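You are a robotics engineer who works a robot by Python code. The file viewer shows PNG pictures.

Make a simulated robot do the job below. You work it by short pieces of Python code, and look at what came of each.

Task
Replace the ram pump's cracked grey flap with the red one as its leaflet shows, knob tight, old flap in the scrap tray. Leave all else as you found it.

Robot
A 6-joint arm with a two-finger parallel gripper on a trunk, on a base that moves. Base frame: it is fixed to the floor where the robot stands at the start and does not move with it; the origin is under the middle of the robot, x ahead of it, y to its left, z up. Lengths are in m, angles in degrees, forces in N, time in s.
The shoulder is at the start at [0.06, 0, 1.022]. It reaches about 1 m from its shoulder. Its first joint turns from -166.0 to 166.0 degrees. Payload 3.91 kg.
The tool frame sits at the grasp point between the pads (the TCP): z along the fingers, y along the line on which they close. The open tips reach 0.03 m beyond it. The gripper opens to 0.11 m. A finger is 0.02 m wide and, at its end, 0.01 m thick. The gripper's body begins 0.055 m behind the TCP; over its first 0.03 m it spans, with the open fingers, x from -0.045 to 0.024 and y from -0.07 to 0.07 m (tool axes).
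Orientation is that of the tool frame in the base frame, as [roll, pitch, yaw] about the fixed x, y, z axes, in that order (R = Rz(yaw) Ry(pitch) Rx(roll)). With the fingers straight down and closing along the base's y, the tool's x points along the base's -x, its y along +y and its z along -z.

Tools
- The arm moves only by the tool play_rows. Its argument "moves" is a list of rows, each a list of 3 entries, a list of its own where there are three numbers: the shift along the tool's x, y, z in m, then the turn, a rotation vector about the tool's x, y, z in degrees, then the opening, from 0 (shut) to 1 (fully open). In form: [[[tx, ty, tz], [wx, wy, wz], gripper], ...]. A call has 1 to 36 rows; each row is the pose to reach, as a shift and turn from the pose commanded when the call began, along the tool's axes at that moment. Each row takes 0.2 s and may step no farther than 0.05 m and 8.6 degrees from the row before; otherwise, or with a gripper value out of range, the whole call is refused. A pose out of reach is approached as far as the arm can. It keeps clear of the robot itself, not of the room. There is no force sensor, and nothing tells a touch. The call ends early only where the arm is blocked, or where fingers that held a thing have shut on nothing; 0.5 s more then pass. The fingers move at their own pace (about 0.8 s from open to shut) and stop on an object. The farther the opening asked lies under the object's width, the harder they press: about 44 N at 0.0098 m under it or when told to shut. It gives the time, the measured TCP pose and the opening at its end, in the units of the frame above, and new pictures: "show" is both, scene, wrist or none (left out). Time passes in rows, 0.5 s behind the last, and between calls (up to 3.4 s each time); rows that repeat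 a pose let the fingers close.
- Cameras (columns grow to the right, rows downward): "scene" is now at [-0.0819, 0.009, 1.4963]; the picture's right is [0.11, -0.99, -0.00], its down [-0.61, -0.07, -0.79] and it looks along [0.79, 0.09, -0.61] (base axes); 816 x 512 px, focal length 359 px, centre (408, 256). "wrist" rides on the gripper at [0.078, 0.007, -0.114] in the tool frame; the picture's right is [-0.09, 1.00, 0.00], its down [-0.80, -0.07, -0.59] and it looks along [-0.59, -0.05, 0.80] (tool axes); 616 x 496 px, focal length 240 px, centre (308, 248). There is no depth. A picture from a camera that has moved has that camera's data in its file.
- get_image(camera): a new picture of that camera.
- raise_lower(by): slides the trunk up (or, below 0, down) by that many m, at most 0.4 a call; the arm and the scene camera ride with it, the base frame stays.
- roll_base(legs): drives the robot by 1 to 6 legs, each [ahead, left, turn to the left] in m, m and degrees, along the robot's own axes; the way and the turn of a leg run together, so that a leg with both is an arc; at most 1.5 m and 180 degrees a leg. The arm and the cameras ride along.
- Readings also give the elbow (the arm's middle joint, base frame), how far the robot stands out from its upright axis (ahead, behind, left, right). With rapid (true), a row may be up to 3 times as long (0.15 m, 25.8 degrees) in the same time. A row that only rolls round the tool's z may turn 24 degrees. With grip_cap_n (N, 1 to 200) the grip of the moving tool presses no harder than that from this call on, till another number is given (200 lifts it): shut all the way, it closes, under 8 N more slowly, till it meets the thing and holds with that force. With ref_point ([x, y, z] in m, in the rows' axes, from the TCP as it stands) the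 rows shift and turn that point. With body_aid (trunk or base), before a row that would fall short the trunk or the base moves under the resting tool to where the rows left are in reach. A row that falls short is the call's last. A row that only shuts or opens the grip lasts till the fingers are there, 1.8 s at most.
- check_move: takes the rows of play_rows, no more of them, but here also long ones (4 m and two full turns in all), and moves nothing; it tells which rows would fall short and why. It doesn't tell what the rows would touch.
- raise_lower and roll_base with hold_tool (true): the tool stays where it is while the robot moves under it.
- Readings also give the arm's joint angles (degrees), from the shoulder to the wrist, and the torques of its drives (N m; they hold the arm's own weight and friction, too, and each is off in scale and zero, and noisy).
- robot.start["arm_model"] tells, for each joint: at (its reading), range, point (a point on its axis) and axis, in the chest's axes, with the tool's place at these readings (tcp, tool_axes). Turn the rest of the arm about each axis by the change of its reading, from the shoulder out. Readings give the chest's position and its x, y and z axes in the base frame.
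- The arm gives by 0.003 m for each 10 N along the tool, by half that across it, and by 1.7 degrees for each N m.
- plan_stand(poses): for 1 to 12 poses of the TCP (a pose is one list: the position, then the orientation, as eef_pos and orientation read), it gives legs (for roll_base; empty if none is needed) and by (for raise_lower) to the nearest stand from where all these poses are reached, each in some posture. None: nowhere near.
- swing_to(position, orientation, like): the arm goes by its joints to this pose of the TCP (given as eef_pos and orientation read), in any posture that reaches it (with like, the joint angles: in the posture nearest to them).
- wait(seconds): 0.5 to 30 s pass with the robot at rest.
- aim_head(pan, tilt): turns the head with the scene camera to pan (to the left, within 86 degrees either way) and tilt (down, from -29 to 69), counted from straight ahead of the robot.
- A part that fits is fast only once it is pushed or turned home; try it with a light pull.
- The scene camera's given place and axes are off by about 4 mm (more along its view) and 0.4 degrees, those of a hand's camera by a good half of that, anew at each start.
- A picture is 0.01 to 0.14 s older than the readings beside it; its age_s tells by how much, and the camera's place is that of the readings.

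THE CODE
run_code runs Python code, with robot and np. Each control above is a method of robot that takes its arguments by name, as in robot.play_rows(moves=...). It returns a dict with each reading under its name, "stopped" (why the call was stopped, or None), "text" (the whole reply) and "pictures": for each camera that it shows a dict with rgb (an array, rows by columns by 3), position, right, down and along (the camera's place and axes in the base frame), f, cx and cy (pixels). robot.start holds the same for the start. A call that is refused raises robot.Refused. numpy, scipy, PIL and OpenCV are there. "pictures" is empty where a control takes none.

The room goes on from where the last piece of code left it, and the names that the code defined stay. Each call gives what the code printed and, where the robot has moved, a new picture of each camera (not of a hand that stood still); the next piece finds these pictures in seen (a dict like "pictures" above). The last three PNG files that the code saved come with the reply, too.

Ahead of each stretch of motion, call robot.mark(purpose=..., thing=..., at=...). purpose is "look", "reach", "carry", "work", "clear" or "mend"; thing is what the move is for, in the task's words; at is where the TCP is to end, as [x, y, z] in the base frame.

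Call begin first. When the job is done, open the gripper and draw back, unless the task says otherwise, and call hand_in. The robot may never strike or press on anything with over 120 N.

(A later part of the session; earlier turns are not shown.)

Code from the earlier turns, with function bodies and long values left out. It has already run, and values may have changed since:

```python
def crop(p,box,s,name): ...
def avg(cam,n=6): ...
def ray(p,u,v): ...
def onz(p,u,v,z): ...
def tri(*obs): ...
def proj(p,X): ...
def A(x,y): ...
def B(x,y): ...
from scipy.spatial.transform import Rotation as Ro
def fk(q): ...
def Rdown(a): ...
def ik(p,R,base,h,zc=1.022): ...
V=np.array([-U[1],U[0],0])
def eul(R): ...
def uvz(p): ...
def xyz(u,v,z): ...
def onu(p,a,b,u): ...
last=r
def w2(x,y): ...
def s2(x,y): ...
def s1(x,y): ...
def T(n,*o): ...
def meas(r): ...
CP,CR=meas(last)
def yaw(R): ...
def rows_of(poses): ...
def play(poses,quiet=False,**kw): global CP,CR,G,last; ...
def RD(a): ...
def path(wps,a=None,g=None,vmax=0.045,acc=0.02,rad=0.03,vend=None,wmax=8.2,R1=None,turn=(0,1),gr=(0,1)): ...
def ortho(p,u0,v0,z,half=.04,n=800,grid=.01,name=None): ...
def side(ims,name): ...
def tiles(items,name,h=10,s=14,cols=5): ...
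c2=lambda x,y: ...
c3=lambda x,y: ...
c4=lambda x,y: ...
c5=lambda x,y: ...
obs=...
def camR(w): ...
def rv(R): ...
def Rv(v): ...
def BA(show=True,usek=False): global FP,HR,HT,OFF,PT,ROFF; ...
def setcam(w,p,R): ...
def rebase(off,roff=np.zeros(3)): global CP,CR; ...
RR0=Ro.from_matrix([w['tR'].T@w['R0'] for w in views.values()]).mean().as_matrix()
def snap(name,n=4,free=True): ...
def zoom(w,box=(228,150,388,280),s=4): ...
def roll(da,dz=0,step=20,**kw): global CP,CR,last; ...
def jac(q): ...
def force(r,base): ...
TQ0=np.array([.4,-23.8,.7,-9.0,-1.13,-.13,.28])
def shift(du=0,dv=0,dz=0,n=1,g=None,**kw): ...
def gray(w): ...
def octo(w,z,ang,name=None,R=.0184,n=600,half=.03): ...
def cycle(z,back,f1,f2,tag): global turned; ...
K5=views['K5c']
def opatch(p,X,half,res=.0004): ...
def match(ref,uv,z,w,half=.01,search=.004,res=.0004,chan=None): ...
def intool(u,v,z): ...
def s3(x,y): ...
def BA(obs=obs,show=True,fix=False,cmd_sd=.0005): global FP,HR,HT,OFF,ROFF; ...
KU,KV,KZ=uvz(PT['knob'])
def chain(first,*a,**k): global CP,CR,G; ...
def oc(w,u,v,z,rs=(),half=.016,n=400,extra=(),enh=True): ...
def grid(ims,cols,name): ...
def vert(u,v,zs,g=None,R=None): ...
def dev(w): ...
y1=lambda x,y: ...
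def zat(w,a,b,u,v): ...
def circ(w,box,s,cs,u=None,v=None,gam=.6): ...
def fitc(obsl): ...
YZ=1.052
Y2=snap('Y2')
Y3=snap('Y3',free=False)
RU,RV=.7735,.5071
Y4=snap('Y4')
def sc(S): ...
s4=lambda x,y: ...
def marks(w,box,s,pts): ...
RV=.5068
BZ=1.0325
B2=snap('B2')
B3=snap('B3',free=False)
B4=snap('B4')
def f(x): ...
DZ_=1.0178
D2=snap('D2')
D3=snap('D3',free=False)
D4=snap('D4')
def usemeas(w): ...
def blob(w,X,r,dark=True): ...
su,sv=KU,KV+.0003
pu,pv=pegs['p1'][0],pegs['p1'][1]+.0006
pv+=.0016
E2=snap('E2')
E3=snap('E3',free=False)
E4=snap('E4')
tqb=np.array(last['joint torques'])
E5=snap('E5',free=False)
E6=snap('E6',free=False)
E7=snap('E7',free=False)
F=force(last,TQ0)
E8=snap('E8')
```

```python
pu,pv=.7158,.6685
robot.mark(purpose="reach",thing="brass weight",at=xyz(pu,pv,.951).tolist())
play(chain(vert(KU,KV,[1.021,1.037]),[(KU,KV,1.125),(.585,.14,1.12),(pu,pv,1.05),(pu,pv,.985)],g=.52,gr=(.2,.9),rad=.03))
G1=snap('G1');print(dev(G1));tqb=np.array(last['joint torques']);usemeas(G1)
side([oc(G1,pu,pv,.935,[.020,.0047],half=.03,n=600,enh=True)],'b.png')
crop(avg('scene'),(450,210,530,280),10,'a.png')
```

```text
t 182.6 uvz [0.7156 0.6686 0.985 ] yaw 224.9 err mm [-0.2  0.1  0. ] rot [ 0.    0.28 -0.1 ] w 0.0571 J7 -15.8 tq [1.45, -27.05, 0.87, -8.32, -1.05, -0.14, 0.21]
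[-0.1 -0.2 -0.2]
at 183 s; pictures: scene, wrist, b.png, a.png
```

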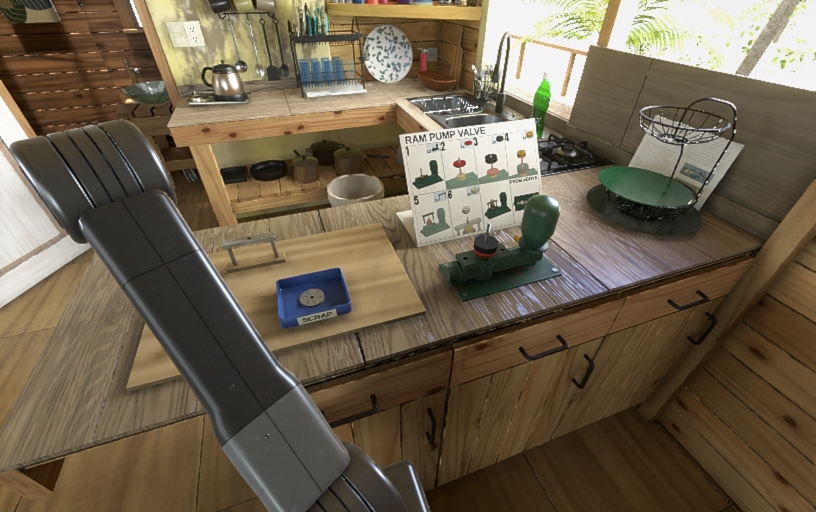

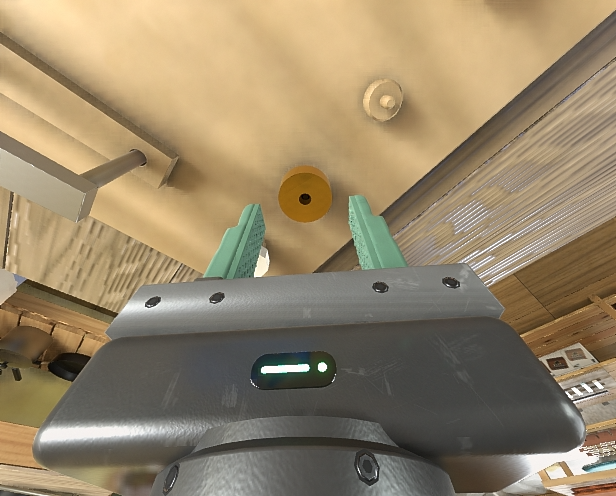

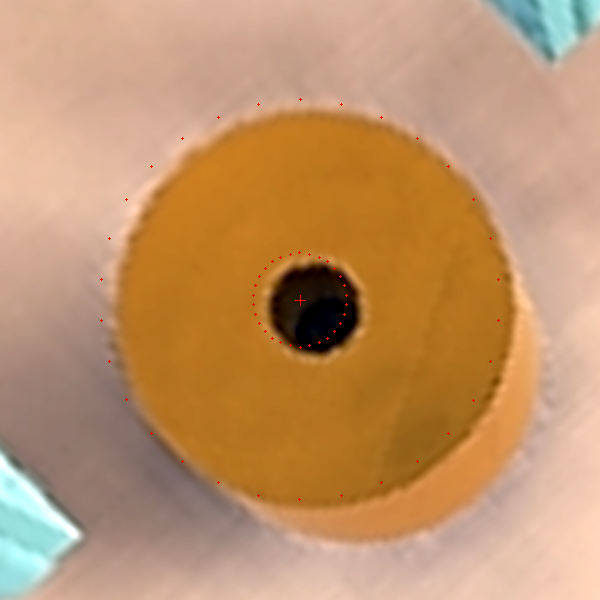

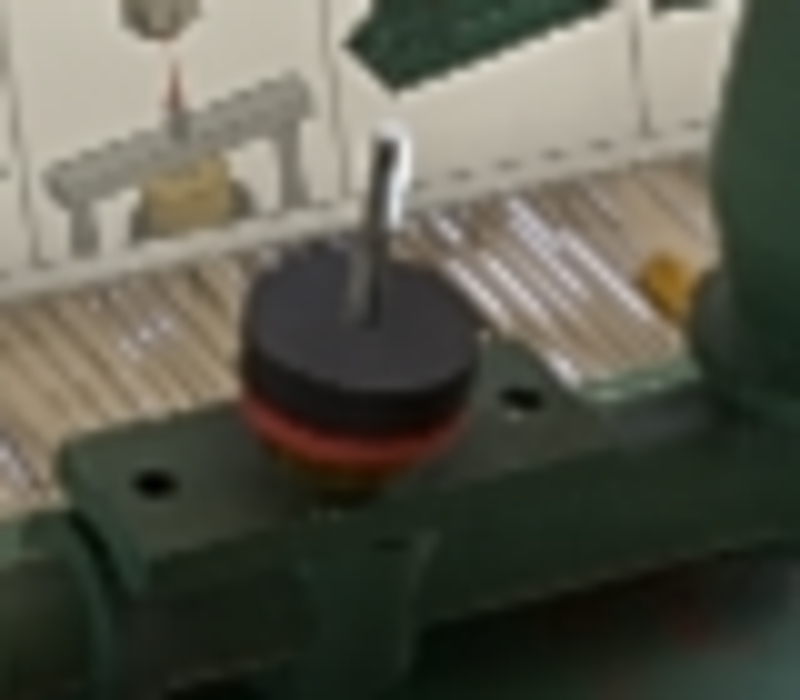

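```python
pu-=.0004;pv-=.001
play(path([(pu,pv,.951)],vmax=.016,acc=.008))
G2=snap('G2')
play([(CP,CR,0.)]);print(force(last,tqb))
G3=snap('G3',free=False);print(dev(G3))
assert .037<last['gripper_width']<.042
robot.mark(purpose="carry",thing="brass weight",at=xyz(KU,KV,BZ).tolist())
play(chain(vert(pu,pv,.951+np.array([.003,.01,.021])),[(pu,pv,1.06),(.585,.14,1.125),(KU,KV,1.13),(KU,KV,1.092)],rad=.04))
G4=snap('G4');print(dev(G4));usemeas(G4);print(blob(G4,xyz(KU,KV-.05,.9638),.0055))
side([circ(w,(228,150,388,280),3,[]) for w in (G2,G3,G4)],'a.png')
tiles([(B4,305.5,222.5,''),(G4,305.5,222.5,'')],'b.png',h=14)
```

```text
t 183.9 uvz [0.7153 0.668  0.9503] yaw 224.9 err mm [-0.1  0.5 -0.7] rot [-0.07  0.21 -0.1 ] w 0.0571 J7 -15.9 tq [0.84, -26.77, 0.21, -8.69, -1.15, 0.0, 0.22]
t 185.1 uvz [0.7151 0.6655 0.9499] yaw 224.9 err mm [-0.3 -2.  -1.1] rot [-0.21  0.07 -0.1 ] w 0.0386 J7 -15.7 tq [0.55, -26.64, 0.32, -8.5, -0.94, -0.13, 0.33]
[ 0.3 -0.7  0.1]
[-0.3 -1.  -1.2]
t 190.8 uvz [ 0.5551 -0.0172  1.0932] yaw 224.9 err mm [-0.2  0.3  1.2] rot [-0.07  0.07 -0.1 ] w 0.0386 J7 -83.7 tq [1.13, -24.91, 1.05, -9.85, -1.29, -0.07, 0.35]
[-0.3  0.   0.7]
[-0.806  -0.0012  5.7646]
at 191 s; pictures: scene, wrist, a.png, b.png
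```

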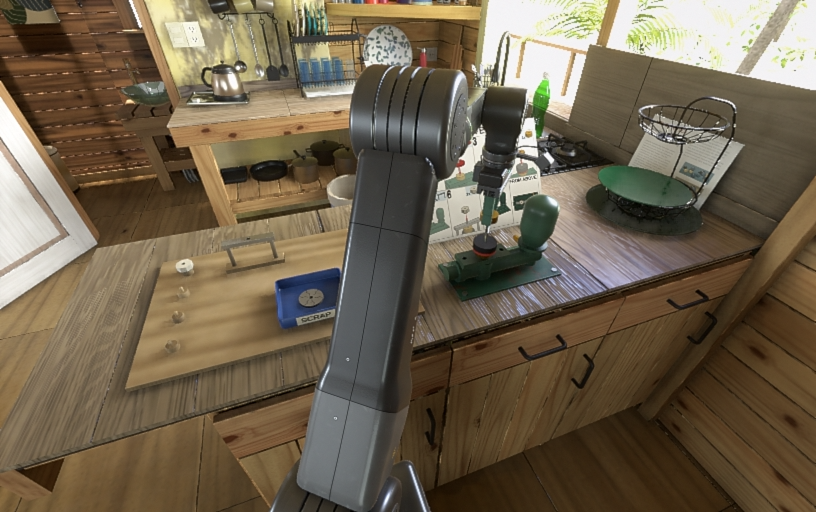

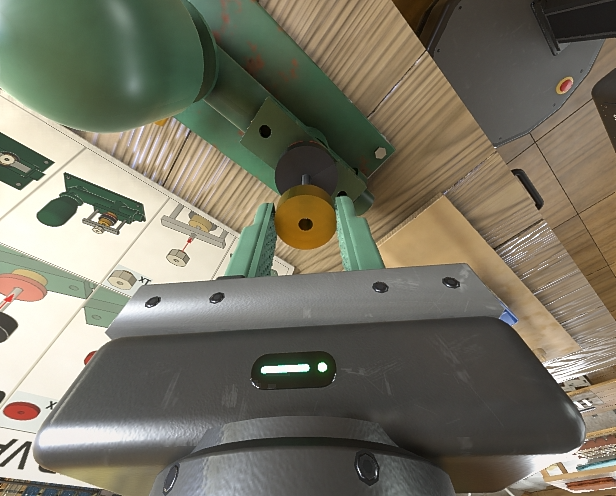

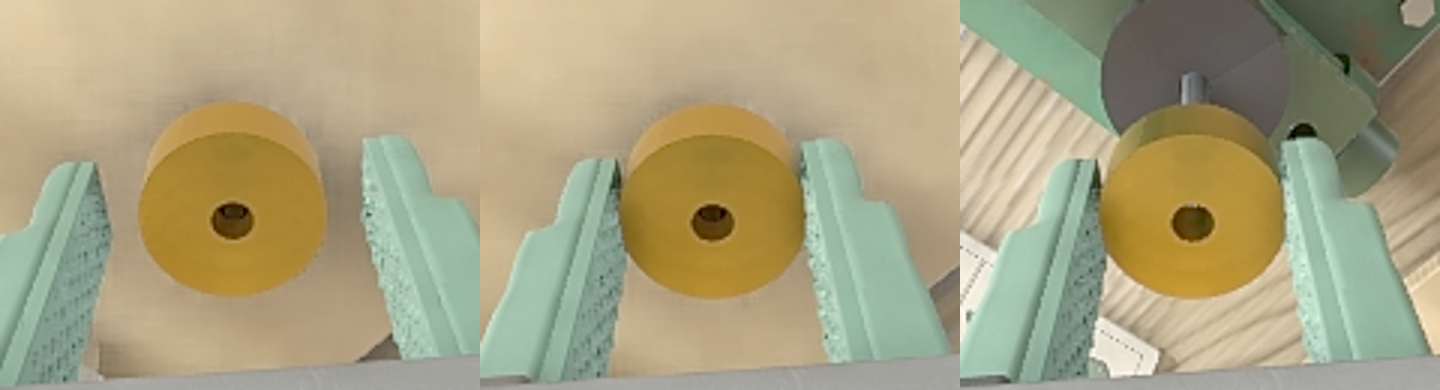

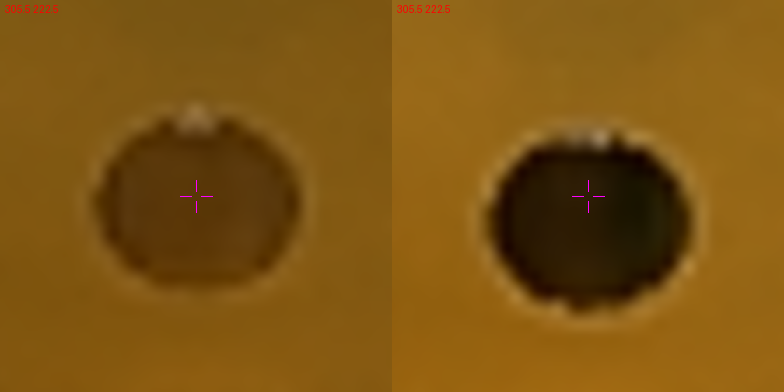

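```python
tqb=np.array(last['joint torques']);su,sv=KU-.0002,KV+.0002
play(vert(su,sv,[1.0875,1.084,1.0815,1.079,1.076]))
G5=snap('G5',free=False);F=force(last,tqb);print(dev(G5),F)
assert dev(G5)[2]<2.2 and F[2]<5
play(vert(su,sv,[1.071,1.062,1.052,1.043,1.036,1.032,1.029]))
G6=snap('G6',free=False);F=force(last,TQ0);print(dev(G6),F)
side([circ(w,(228,150,388,280),3,[]) for w in (G5,G6,B3)],'a.png')
```

```text
t 192.0 uvz [ 0.5544 -0.0171  1.0764] yaw 224.9 err mm [-0.7  0.2  0.4] rot [-0.07  0.07 -0.1 ] w 0.0386 J7 -83.6 tq [0.95, -25.46, 0.51, -9.52, -1.17, -0.11, 0.26]
[-0.7  0.1  0.6] [-0.3 -0.4 -0.1]
t 193.6 uvz [ 0.5545 -0.0173  1.0322] yaw 224.9 err mm [-0.6 -0.1  3.2] rot [-0.07  0.07 -0.1 ] w 0.0385 J7 -83.7 tq [0.5, -21.99, 0.75, -7.68, -0.53, -0.23, 0.27]
[-0.3  0.2  3.3] [-0.9 -0.7  3.8]
at 194 s; pictures: scene, wrist, a.png
```

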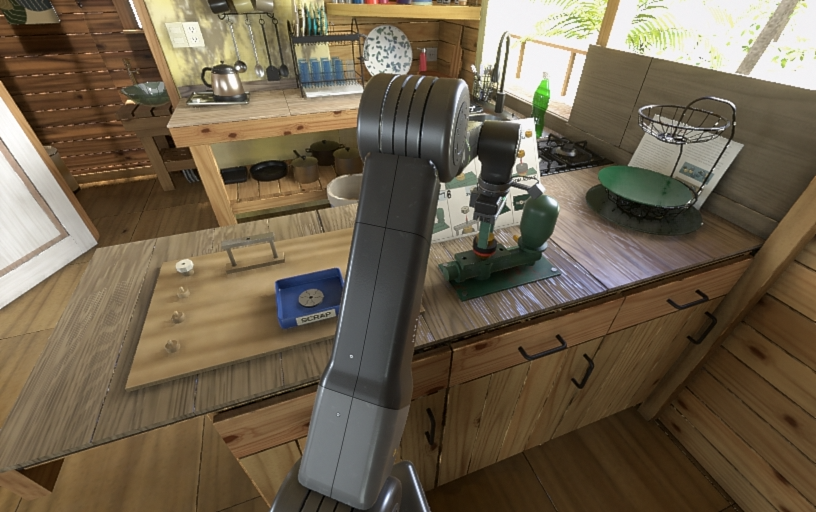

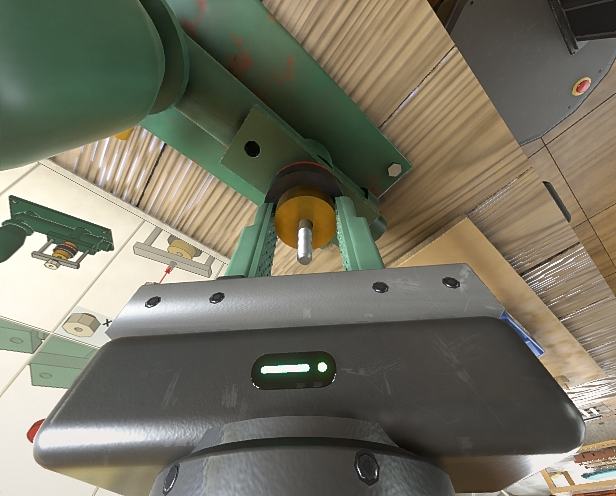

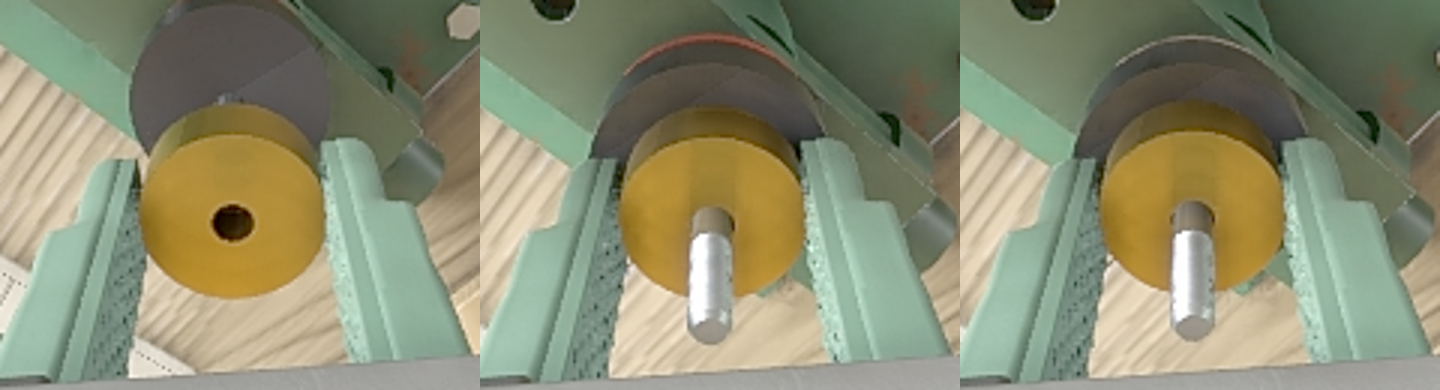

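```python
play([(xyz(su,sv,1.031),CR,0.),(xyz(su,sv,1.031),CR,.52)])
G7=snap('G7');print(dev(G7));usemeas(G7);usemeas(B2)
side([circ(w,(248,150,368,280),6,[(1.0155,.020,'cyan'),(1.0,.028,'red')]) for w in (G7,B2)],'a.png')
```

```text
t 194.5 uvz [ 0.5541 -0.0173  1.0319] yaw 225.0 err mm [-0.9 -0.   0.9] rot [-0.   -0.14 -0.  ] w 0.0576 J7 -83.8 tq [0.46, -24.41, 0.69, -8.44, -1.2, -0.17, 0.35]
[-0.5  0.3  1.1]
at 195 s; pictures: scene, wrist, a.png
```

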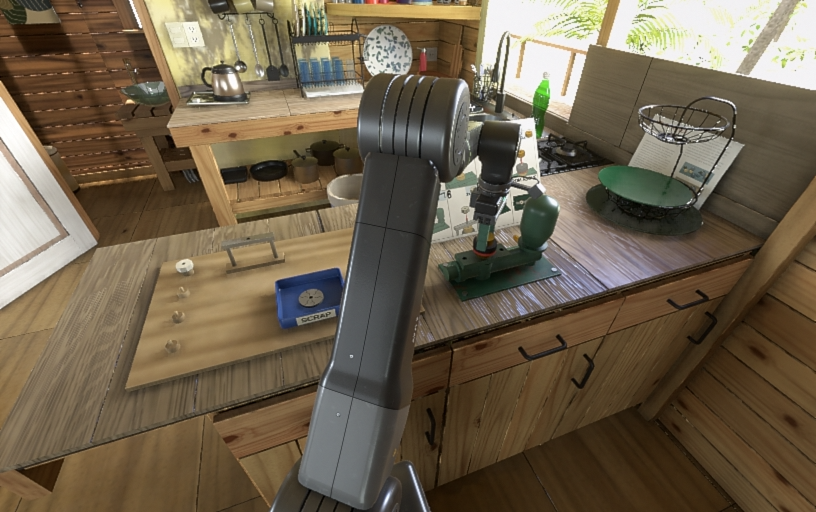

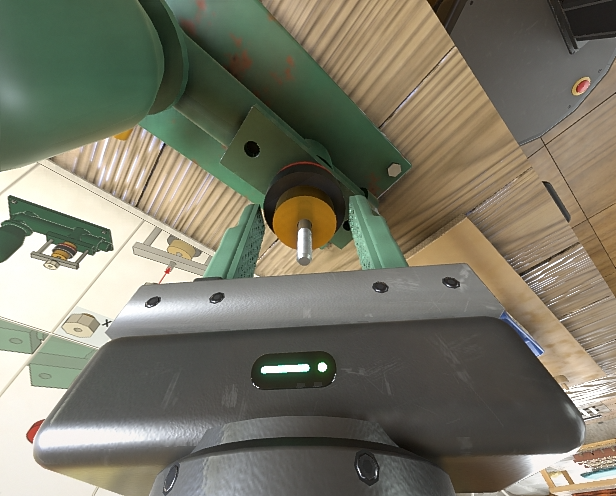

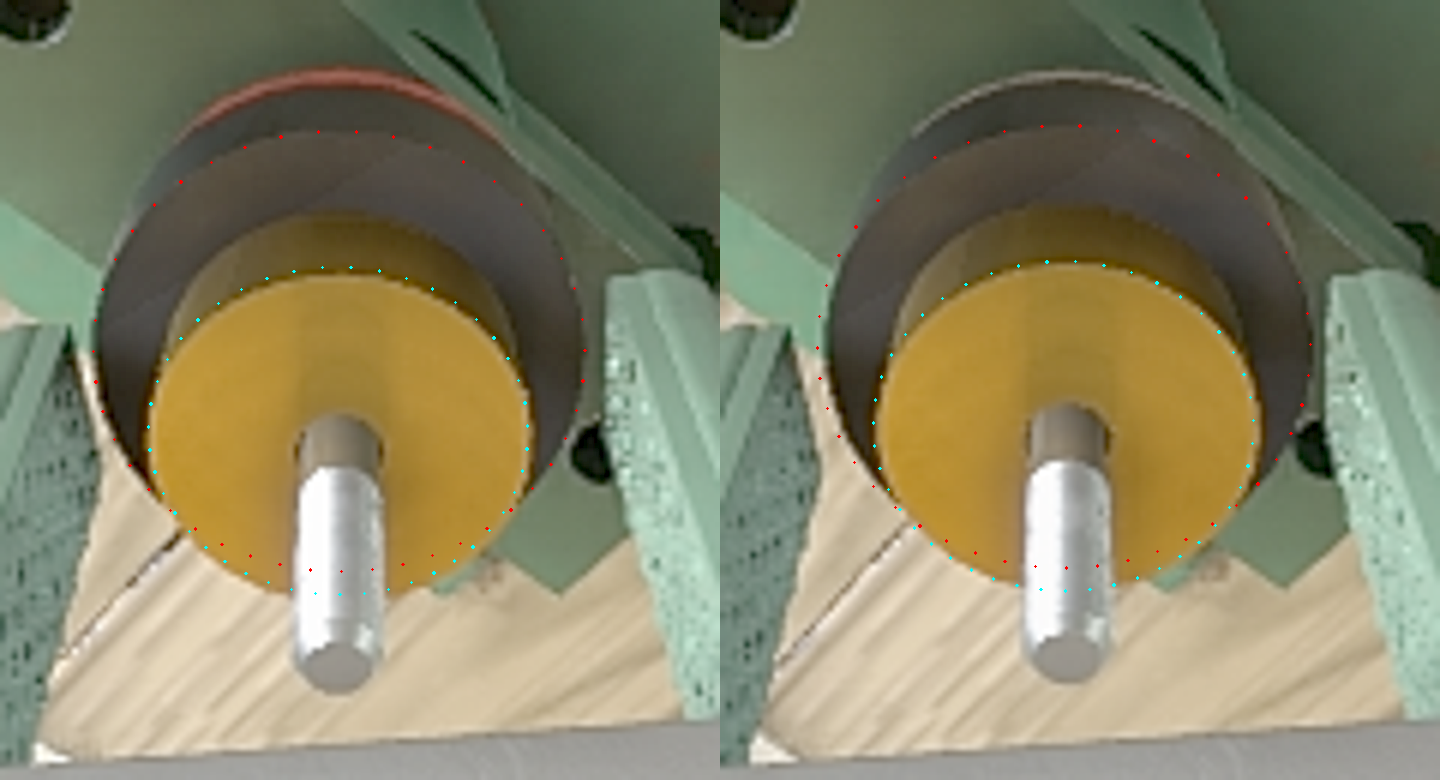

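```python
robot.mark(purpose="reach",thing="yoke",at=xyz(RU,RV,1.004).tolist())
play(chain(vert(su,sv,[1.038,1.054]),[(KU,KV,1.125),(.59,.14,1.12),(RU,RV,1.07),(RU,RV,1.035)],a=269.4,g=.4,turn=(.1,.9),gr=(.2,.9),rad=.03))
H1=snap('H1');print(dev(H1));tqb=np.array(last['joint torques']);usemeas(H1)
side([ortho(H1,RU,RV,.9883,half=.07,n=700),marks(H1,(260,70,340,150),8,[(PT['restR'],.0057,'red')])],'a.png')
crop(avg('scene'),(450,210,530,280),10,'b.png')
```

```text
t 199.4 uvz [0.7724 0.5089 1.0363] yaw 269.2 err mm [-1.1  2.1  1.3] rot [-0.1 -0.4 -0.2] w 0.0457 J7 -75.2 tq [0.33, -26.34, 0.9, -8.6, -1.09, -0.11, 0.29]
[-1.1  1.9  1.1]
at 199 s; pictures: scene, wrist, a.png, b.png
```

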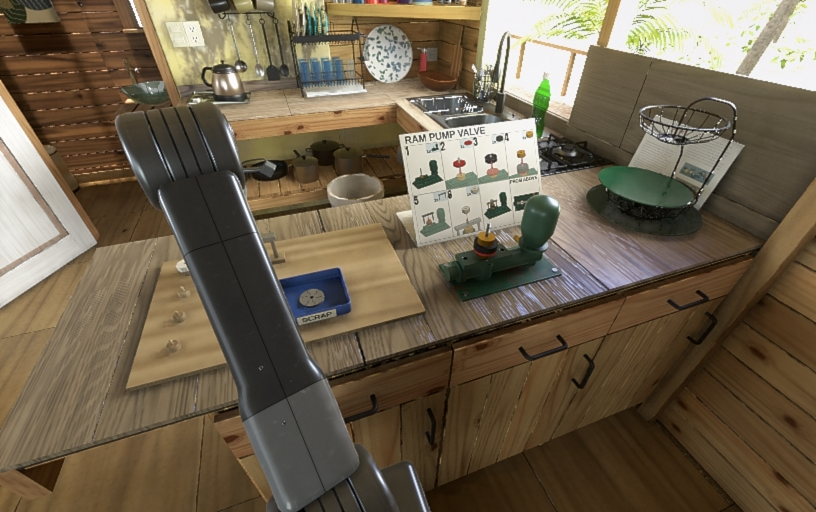

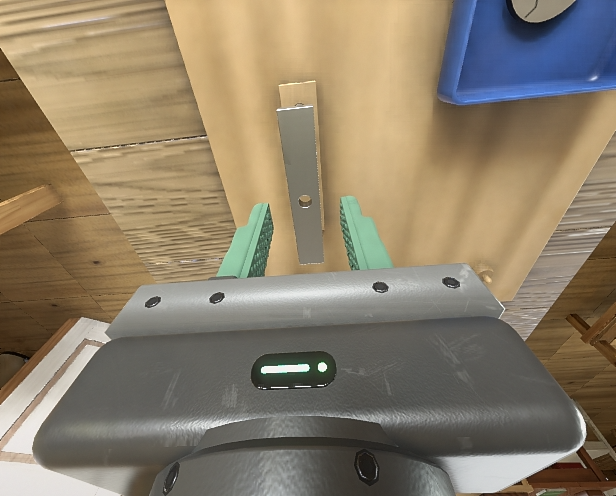

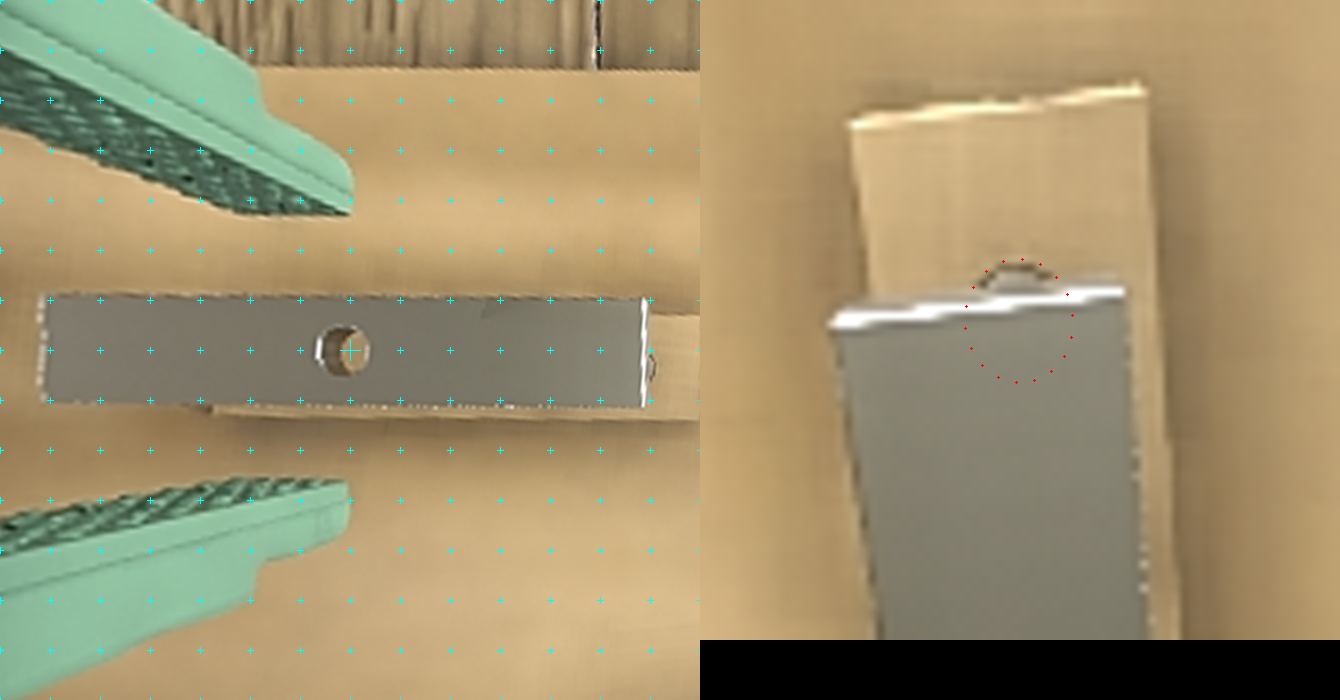

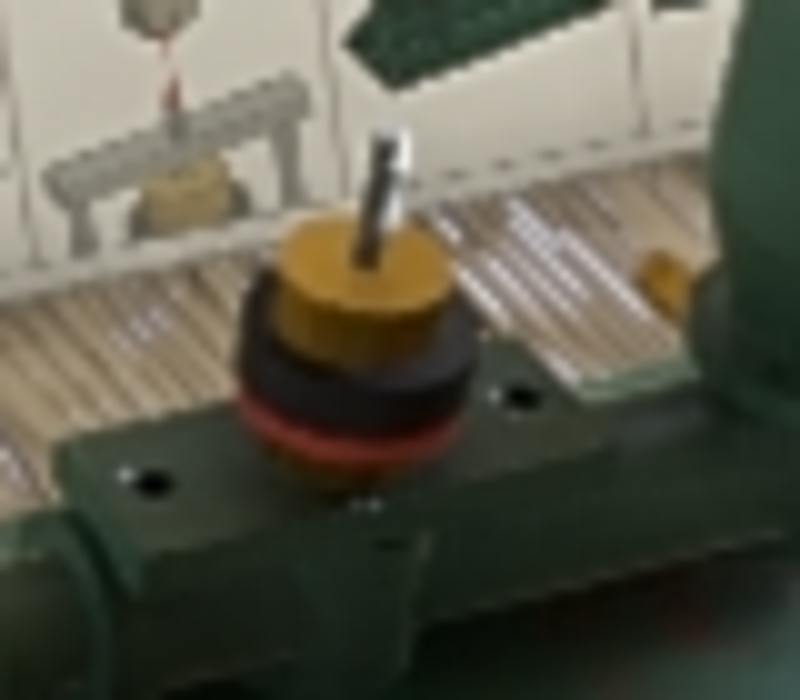

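```python
def rdev(w):
    R=Ro.from_matrix([w['tR'],w['R0']@RR0.T]).mean().as_matrix();return uvz(np.degrees(rv(R@w['cR'].T))).round(2)
print(rdev(H1))
pu,pv=RU+.0013,RV-.0007
play(path([(pu,pv,1.0035)],R1=Rv(np.radians(.35)*V)@RD(269.6),vmax=.016,acc=.008))
H2=snap('H2')
play([(CP,CR,0.)]);print(force(last,tqb))
H3=snap('H3',free=False);print(dev(H3))
assert .020<last['gripper_width']<.024
robot.mark(purpose="carry",thing="yoke",at=xyz(KU,KV,YZ).tolist())
play(chain(vert(pu,pv,1.0035+np.array([.003,.009,.017,.028])),[(pu,pv,1.10),(.59,.14,1.172),(KU,KV,1.175),(KU,KV,1.09)],a=270,rad=.04))
H4=snap('H4');print(dev(H4),rdev(H4));usemeas(H4);tqb=np.array(last['joint torques'])
side([zoom(w,(248,80,368,260),3) for w in (H2,H3,H4,Y4)],'a.png')
side([marks(w,(270,80,330,140),10,[(xyz(KU,KV-.05,.9638),.0058,'red'),(w['p']+w['R']@np.array([.05,0,.1]),.0045,'blue')]) for w in (Y4,H4)],'b.png')
tiles([(Y4,305.7,223.7,''),(H4,305.7,223.7,'')],'c.png',h=14)
```

```text
[-0.05 -0.4  -0.18]
t 200.4 uvz [0.7749 0.5053 1.0039] yaw 269.7 err mm [ 0.1 -0.8  0.4] rot [-0.1  -0.05  0.1 ] w 0.0457 J7 -76.0 tq [0.06, -27.24, 0.94, -8.47, -1.21, -0.11, 0.33]
t 201.4 uvz [0.7752 0.5049 1.0041] yaw 269.7 err mm [ 0.4 -1.2  0.6] rot [0.   0.05 0.1 ] w 0.022 J7 -76.0 tq [0.7, -26.71, 0.49, -9.14, -1.27, 0.01, 0.31]
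[ 0.2  0.6 -1.1]
[ 0.5 -0.9  1. ]
t 206.9 uvz [ 0.5567 -0.0181  1.0921] yaw 269.7 err mm [ 1.4 -0.6  2.1] rot [-0.  -0.1 -0.3] w 0.022 J7 -128.6 tq [0.7, -25.77, 0.32, -10.18, -1.41, -0.02, 0.23]
[ 0.4 -0.5  2.2] [ 0.08 -0.08 -0.29]
at 207 s; pictures: scene, wrist, a.png, b.png, c.png
```

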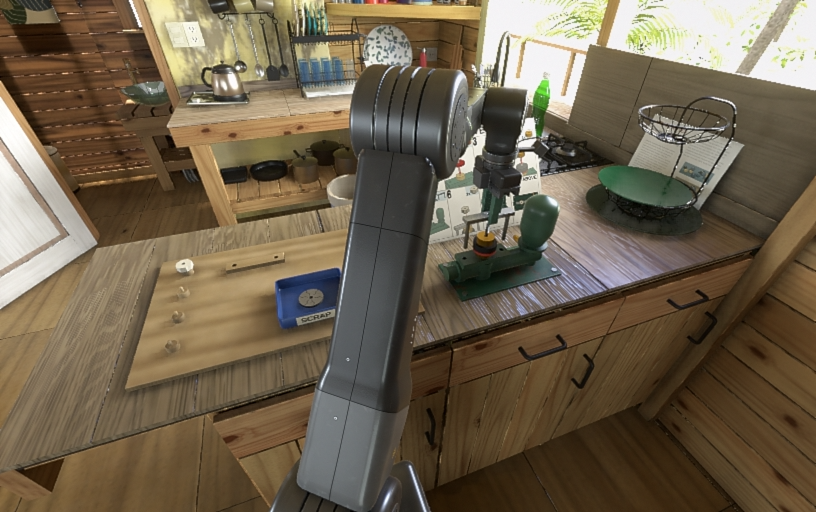

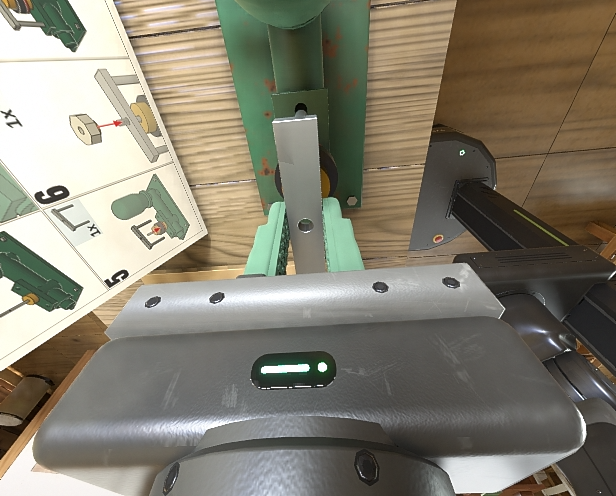

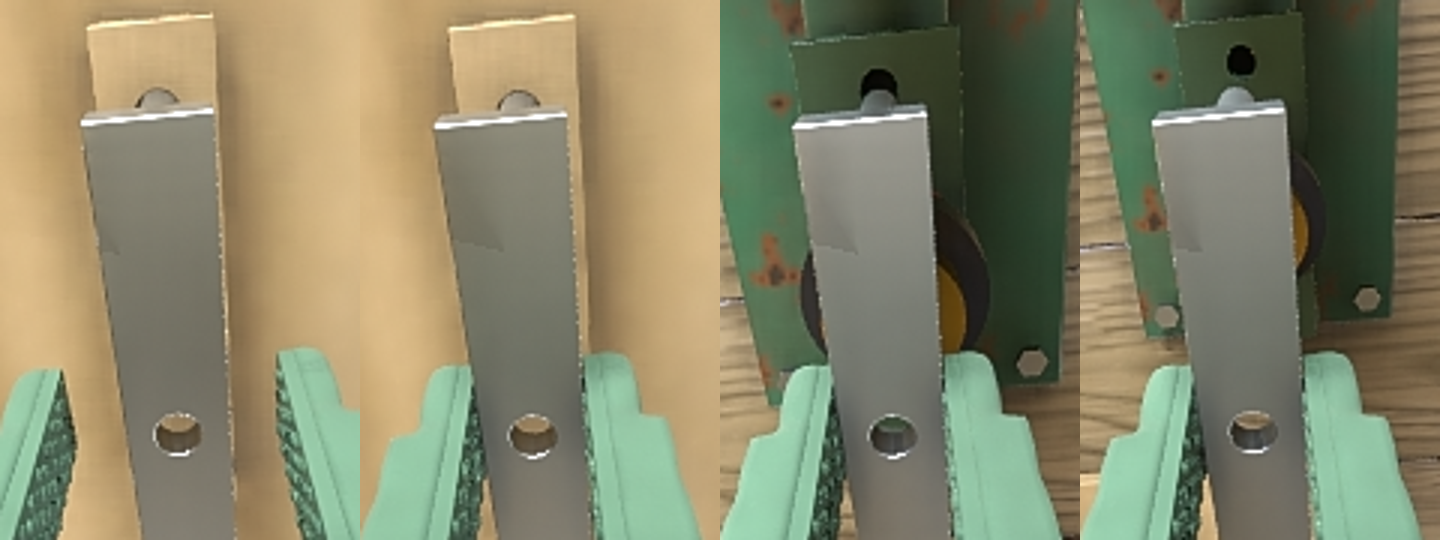

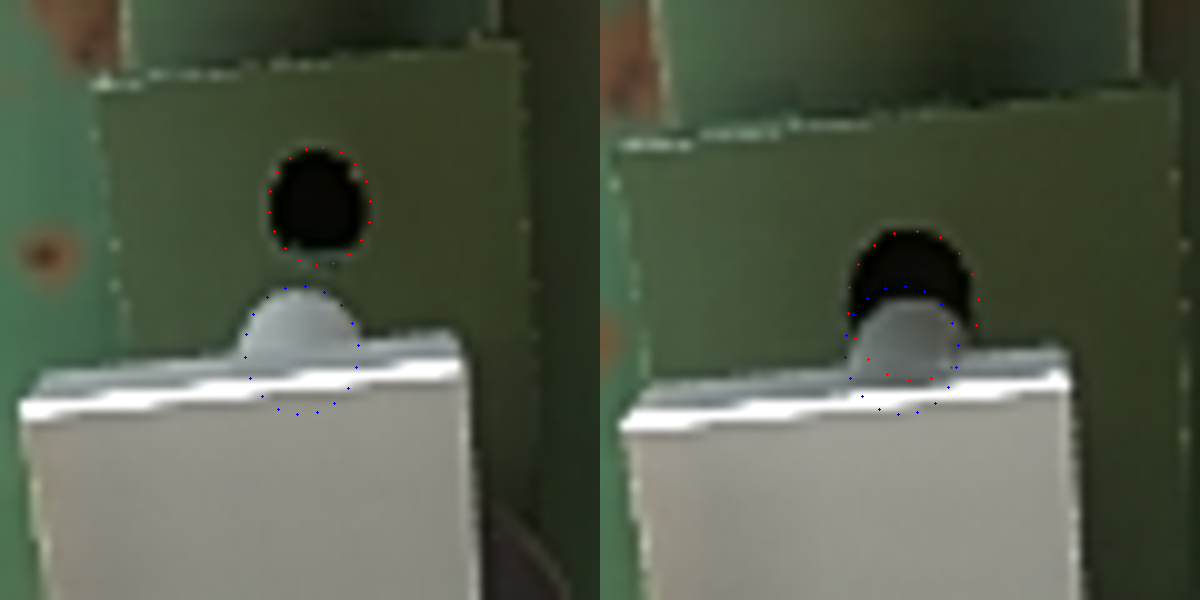

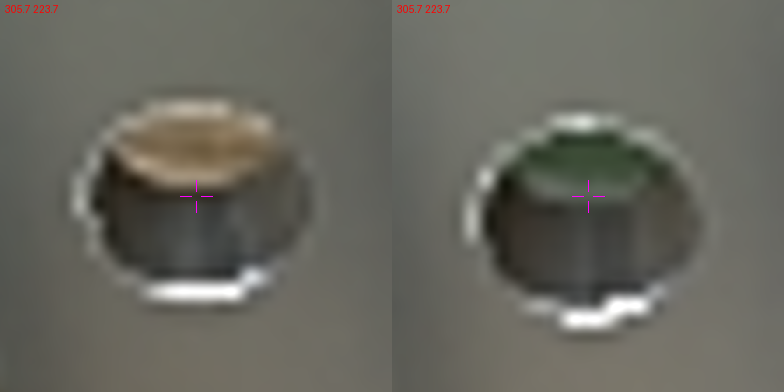

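```python
su,sv=KU,KV-.0004;R_=RD(270.3)
play(vert(su,sv,[1.085,1.079,1.0745,1.070,1.065,1.061,1.057],R=R_))
H5=snap('H5',free=False);F=force(last,tqb);print(dev(H5),F)
if dev(H5)[2]<3.5 and F[2]<5:
    play(vert(su,sv,[1.0535,1.0505,1.0478]))
    H6=snap('H6',free=False);F=force(last,TQ0);print(dev(H6),F)
else: H6=H5
side([zoom(w,(248,80,368,260),4) for w in (H5,H6,Y3)],'a.png')
```

```text
t 208.5 uvz [ 0.5561 -0.0177  1.058 ] yaw 270.2 err mm [0.8 0.1 1. ] rot [ 0.1 -0.1 -0.1] w 0.022 J7 -129.1 tq [0.75, -26.35, 0.26, -9.92, -1.41, -0.02, 0.25]
[0.2 0.1 0.8] [ 0.1 -0.1 -0.3]
t 209.5 uvz [ 0.5537 -0.0181  1.0522] yaw 270.2 err mm [-1.5 -0.2  4.4] rot [-0.2 -0.1 -0.1] w 0.022 J7 -129.0 tq [0.61, -20.14, 0.39, -7.42, -0.53, -0.19, 0.17]
[-1.9 -0.1  4.1] [-0.7 -0.2  5.8]
at 210 s; pictures: scene, wrist, a.png
```

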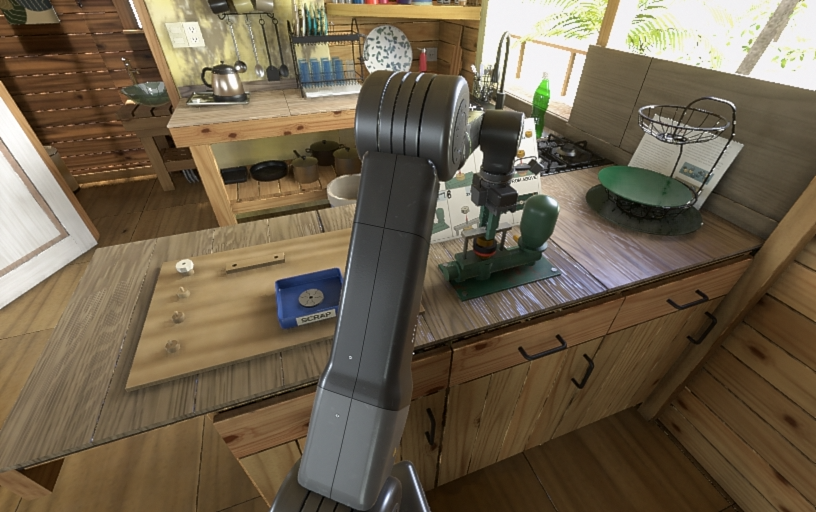

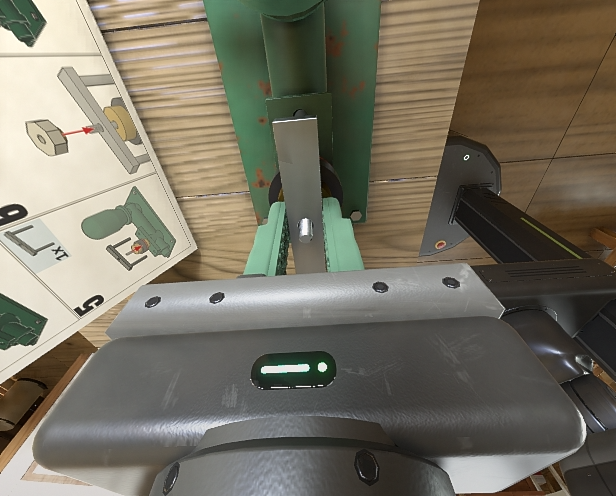

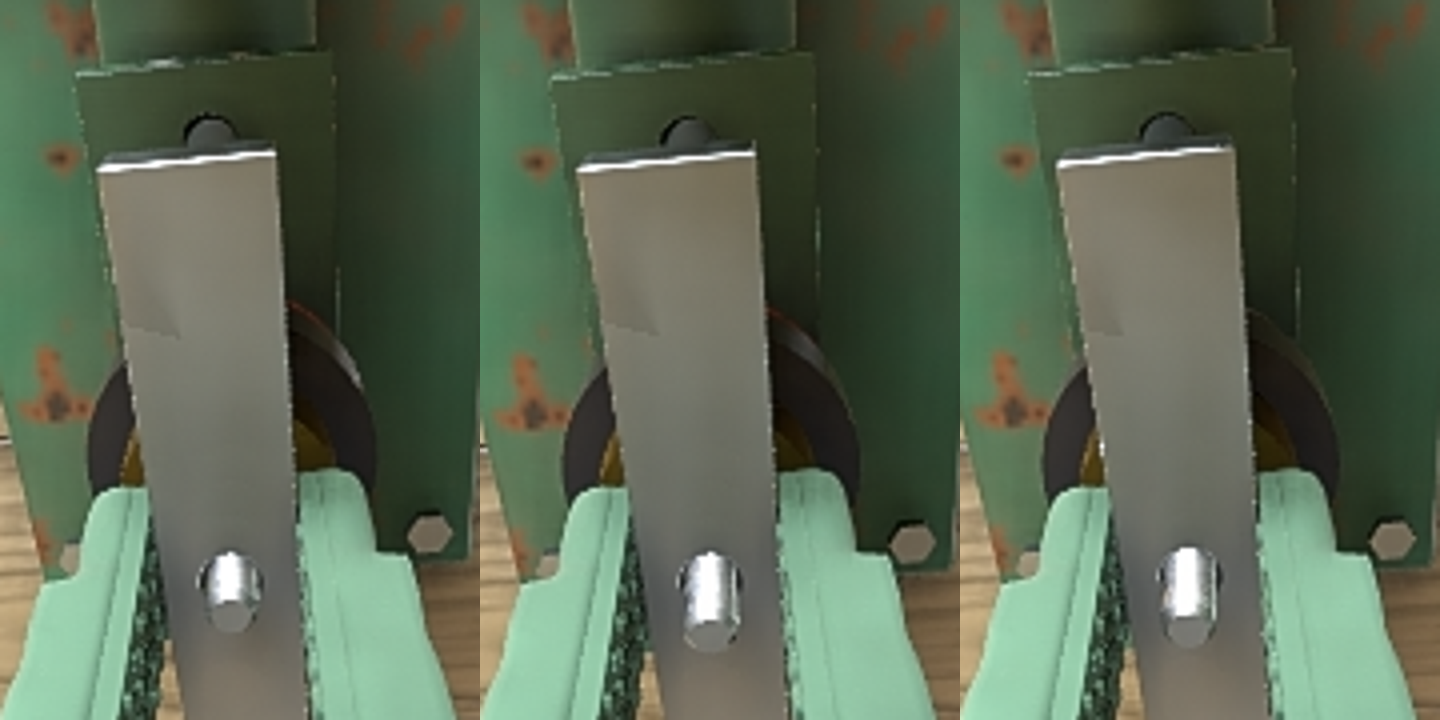

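```python
p=xyz(su,sv,1.0505)
play([(p,CR,0.),(p,CR,.4)])
H7=snap('H7')
pu,pv=.7958,.6682
robot.mark(purpose="reach",thing="knob",at=xyz(pu,pv,.952).tolist())
play(chain(vert(su,sv,[1.058,1.074]),[(KU,KV,1.125),(.59,.14,1.12),(pu,pv,1.03),(pu,pv,.985)],a=270,g=.46,gr=(.2,.9),rad=.03))
N1=snap('N1');print(dev(N1),rdev(N1));tqb=np.array(last['joint torques']);usemeas(N1)
side([oc(N1,pu,pv,.9372,[.017,.0042],half=.03,n=600,enh=False),zoom(H7,(248,80,368,260),3),zoom(Y2,(248,80,368,260),3)],'a.png')
crop(avg('scene'),(450,210,530,280),10,'b.png')
```

```text
t 210.2 uvz [ 0.5549 -0.0178  1.0505] yaw 270.2 err mm [-0.4  0.1  0. ] rot [-0.1 -0.  -0.1] w 0.0437 J7 -129.0 tq [0.38, -24.12, 0.91, -8.52, -1.12, -0.16, 0.32]
t 215.2 uvz [0.7964 0.6696 0.9852] yaw 270.0 err mm [0.6 1.4 0.2] rot [-0.1  0.2 -0. ] w 0.0497 J7 -64.1 tq [0.97, -30.4, 0.96, -8.97, -1.16, -0.04, 0.22]
[1.  1.3 0.2] [-0.05  0.17  0.09]
at 215 s; pictures: scene, wrist, a.png, b.png
```

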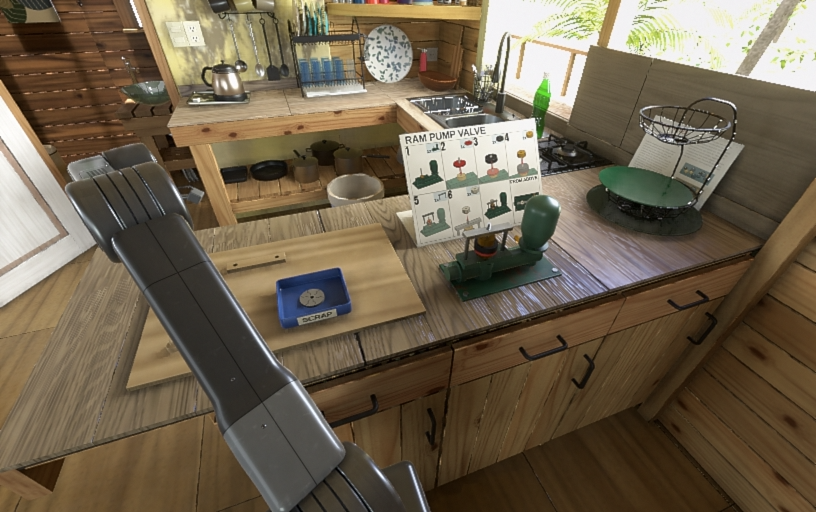

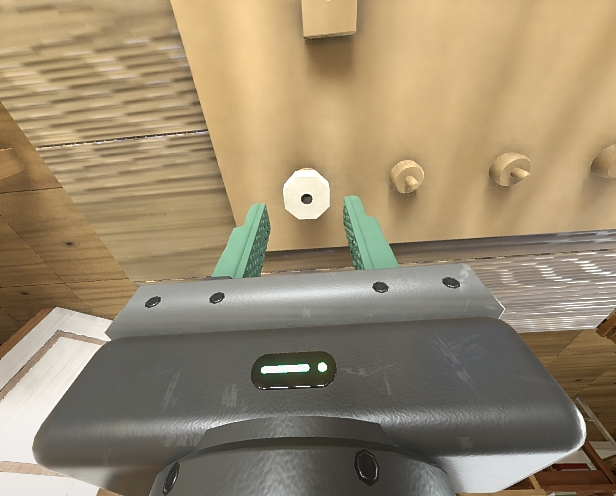

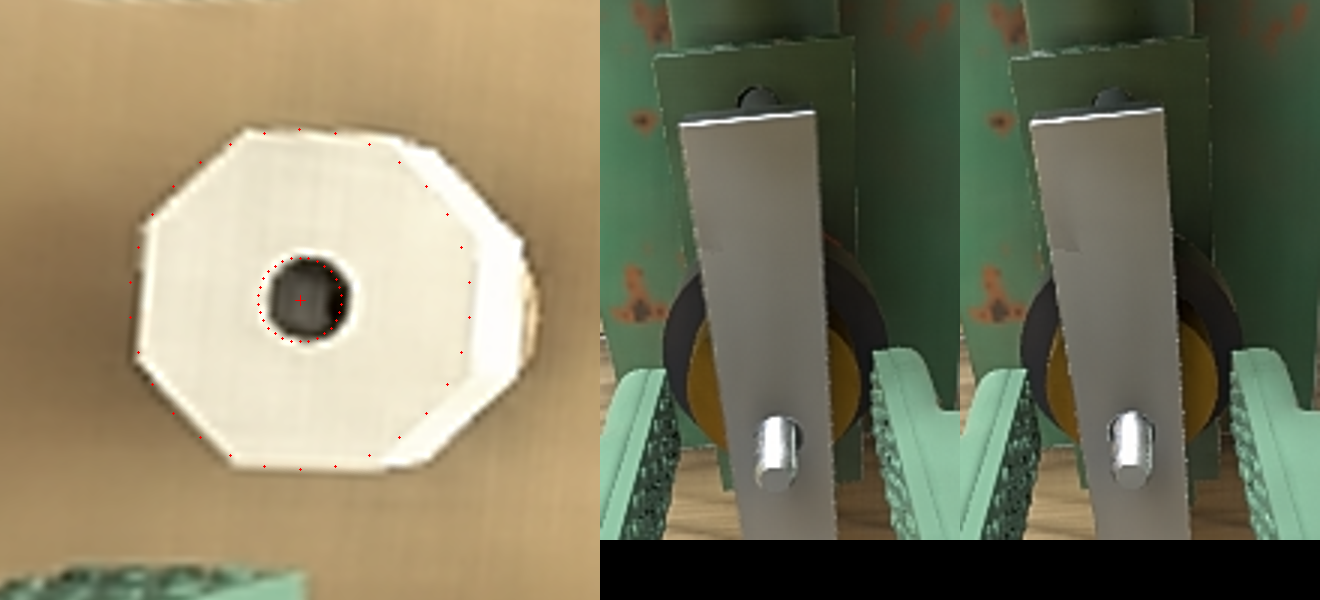

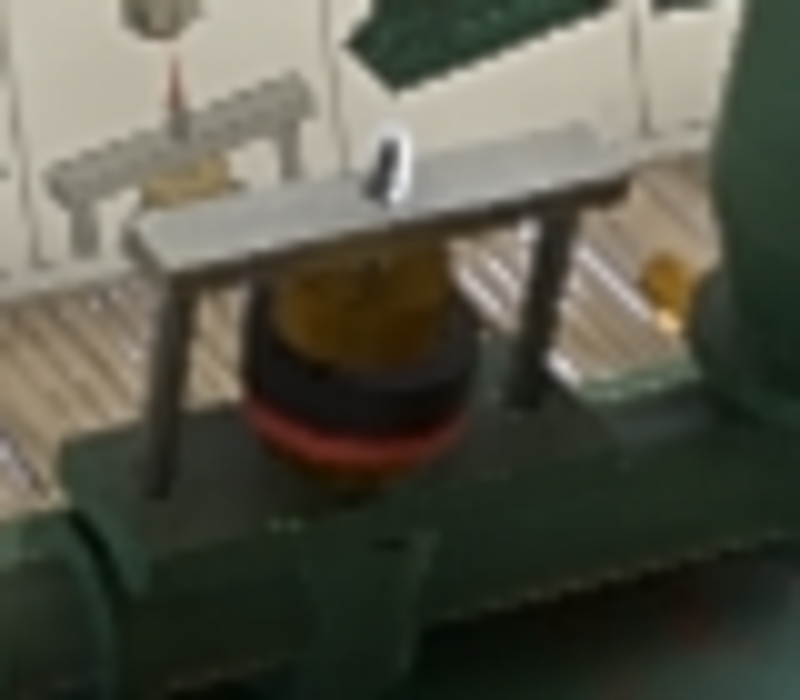

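```python
pu-=.0008;pv-=.002
play(path([(pu,pv,.952)],a=268,vmax=.016,acc=.008))
N2=snap('N2')
play([(CP,CR,0.)]);print(force(last,tqb))
N3=snap('N3',free=False);print(dev(N3))
assert .032<last['gripper_width']<.036
robot.mark(purpose="carry",thing="knob",at=xyz(KU,KV,1.075).tolist())
play(chain(vert(pu,pv,.952+np.array([.003,.01,.021])),[(pu,pv,1.03),(.59,.14,1.125),(KU,KV,1.13),(KU,KV,1.093)],a=308,turn=(.08,.9),rad=.04))
N4=snap('N4');print(dev(N4),rdev(N4));usemeas(N4);tqb=np.array(last['joint torques'])
for n in ('rust','rust2','boltFL'):
    m=match(K5,obs[n]['K5c'],PT[n][2],N4)
    if m: print(n,(uvz(onz(N4,*m[0],PT[n][2])-PT[n])*1e3).round(1),m[1])
side([zoom(w,s=3) for w in (N2,N3,N4)],'a.png')
tiles([(K5,305.5,224.5,''),(N4,305.5,224.5,'')],'b.png',h=14)
```

```text
t 217.2 uvz [0.7961 0.665  0.9531] yaw 268.0 err mm [ 1.1 -1.2  1.1] rot [-0.1  0.   0. ] w 0.0497 J7 -62.1 tq [0.29, -30.22, 0.7, -9.23, -1.11, 0.05, 0.27]
t 218.0 uvz [0.7959 0.6648 0.9529] yaw 267.9 err mm [ 0.9 -1.4  0.9] rot [-0.29  0.31 -0.1 ] w 0.0339 J7 -62.1 tq [0.65, -29.52, 1.19, -10.07, -1.17, -0.45, 0.27]
[-1.9 -0.9  0.5]
[ 1.  -0.9  1.4]
t 223.7 uvz [ 0.5556 -0.0158  1.0941] yaw 307.9 err mm [0.4 1.7 1.1] rot [ 0.02  0.14 -0.1 ] w 0.0339 J7 -166.6 tq [0.87, -23.84, 0.67, -9.47, -1.14, -0.01, 0.32]
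[0.1 1.8 0.9] [ 0.09  0.1  -0.1 ]
rust [-0.3  0.3  0. ] 0.9917858839035034
rust2 [-0.3  0.3  0. ] 0.9916658401489258
boltFL [-0.1  0.2  0. ] 0.9435552358627319
at 224 s; pictures: scene, wrist, a.png, b.png
```

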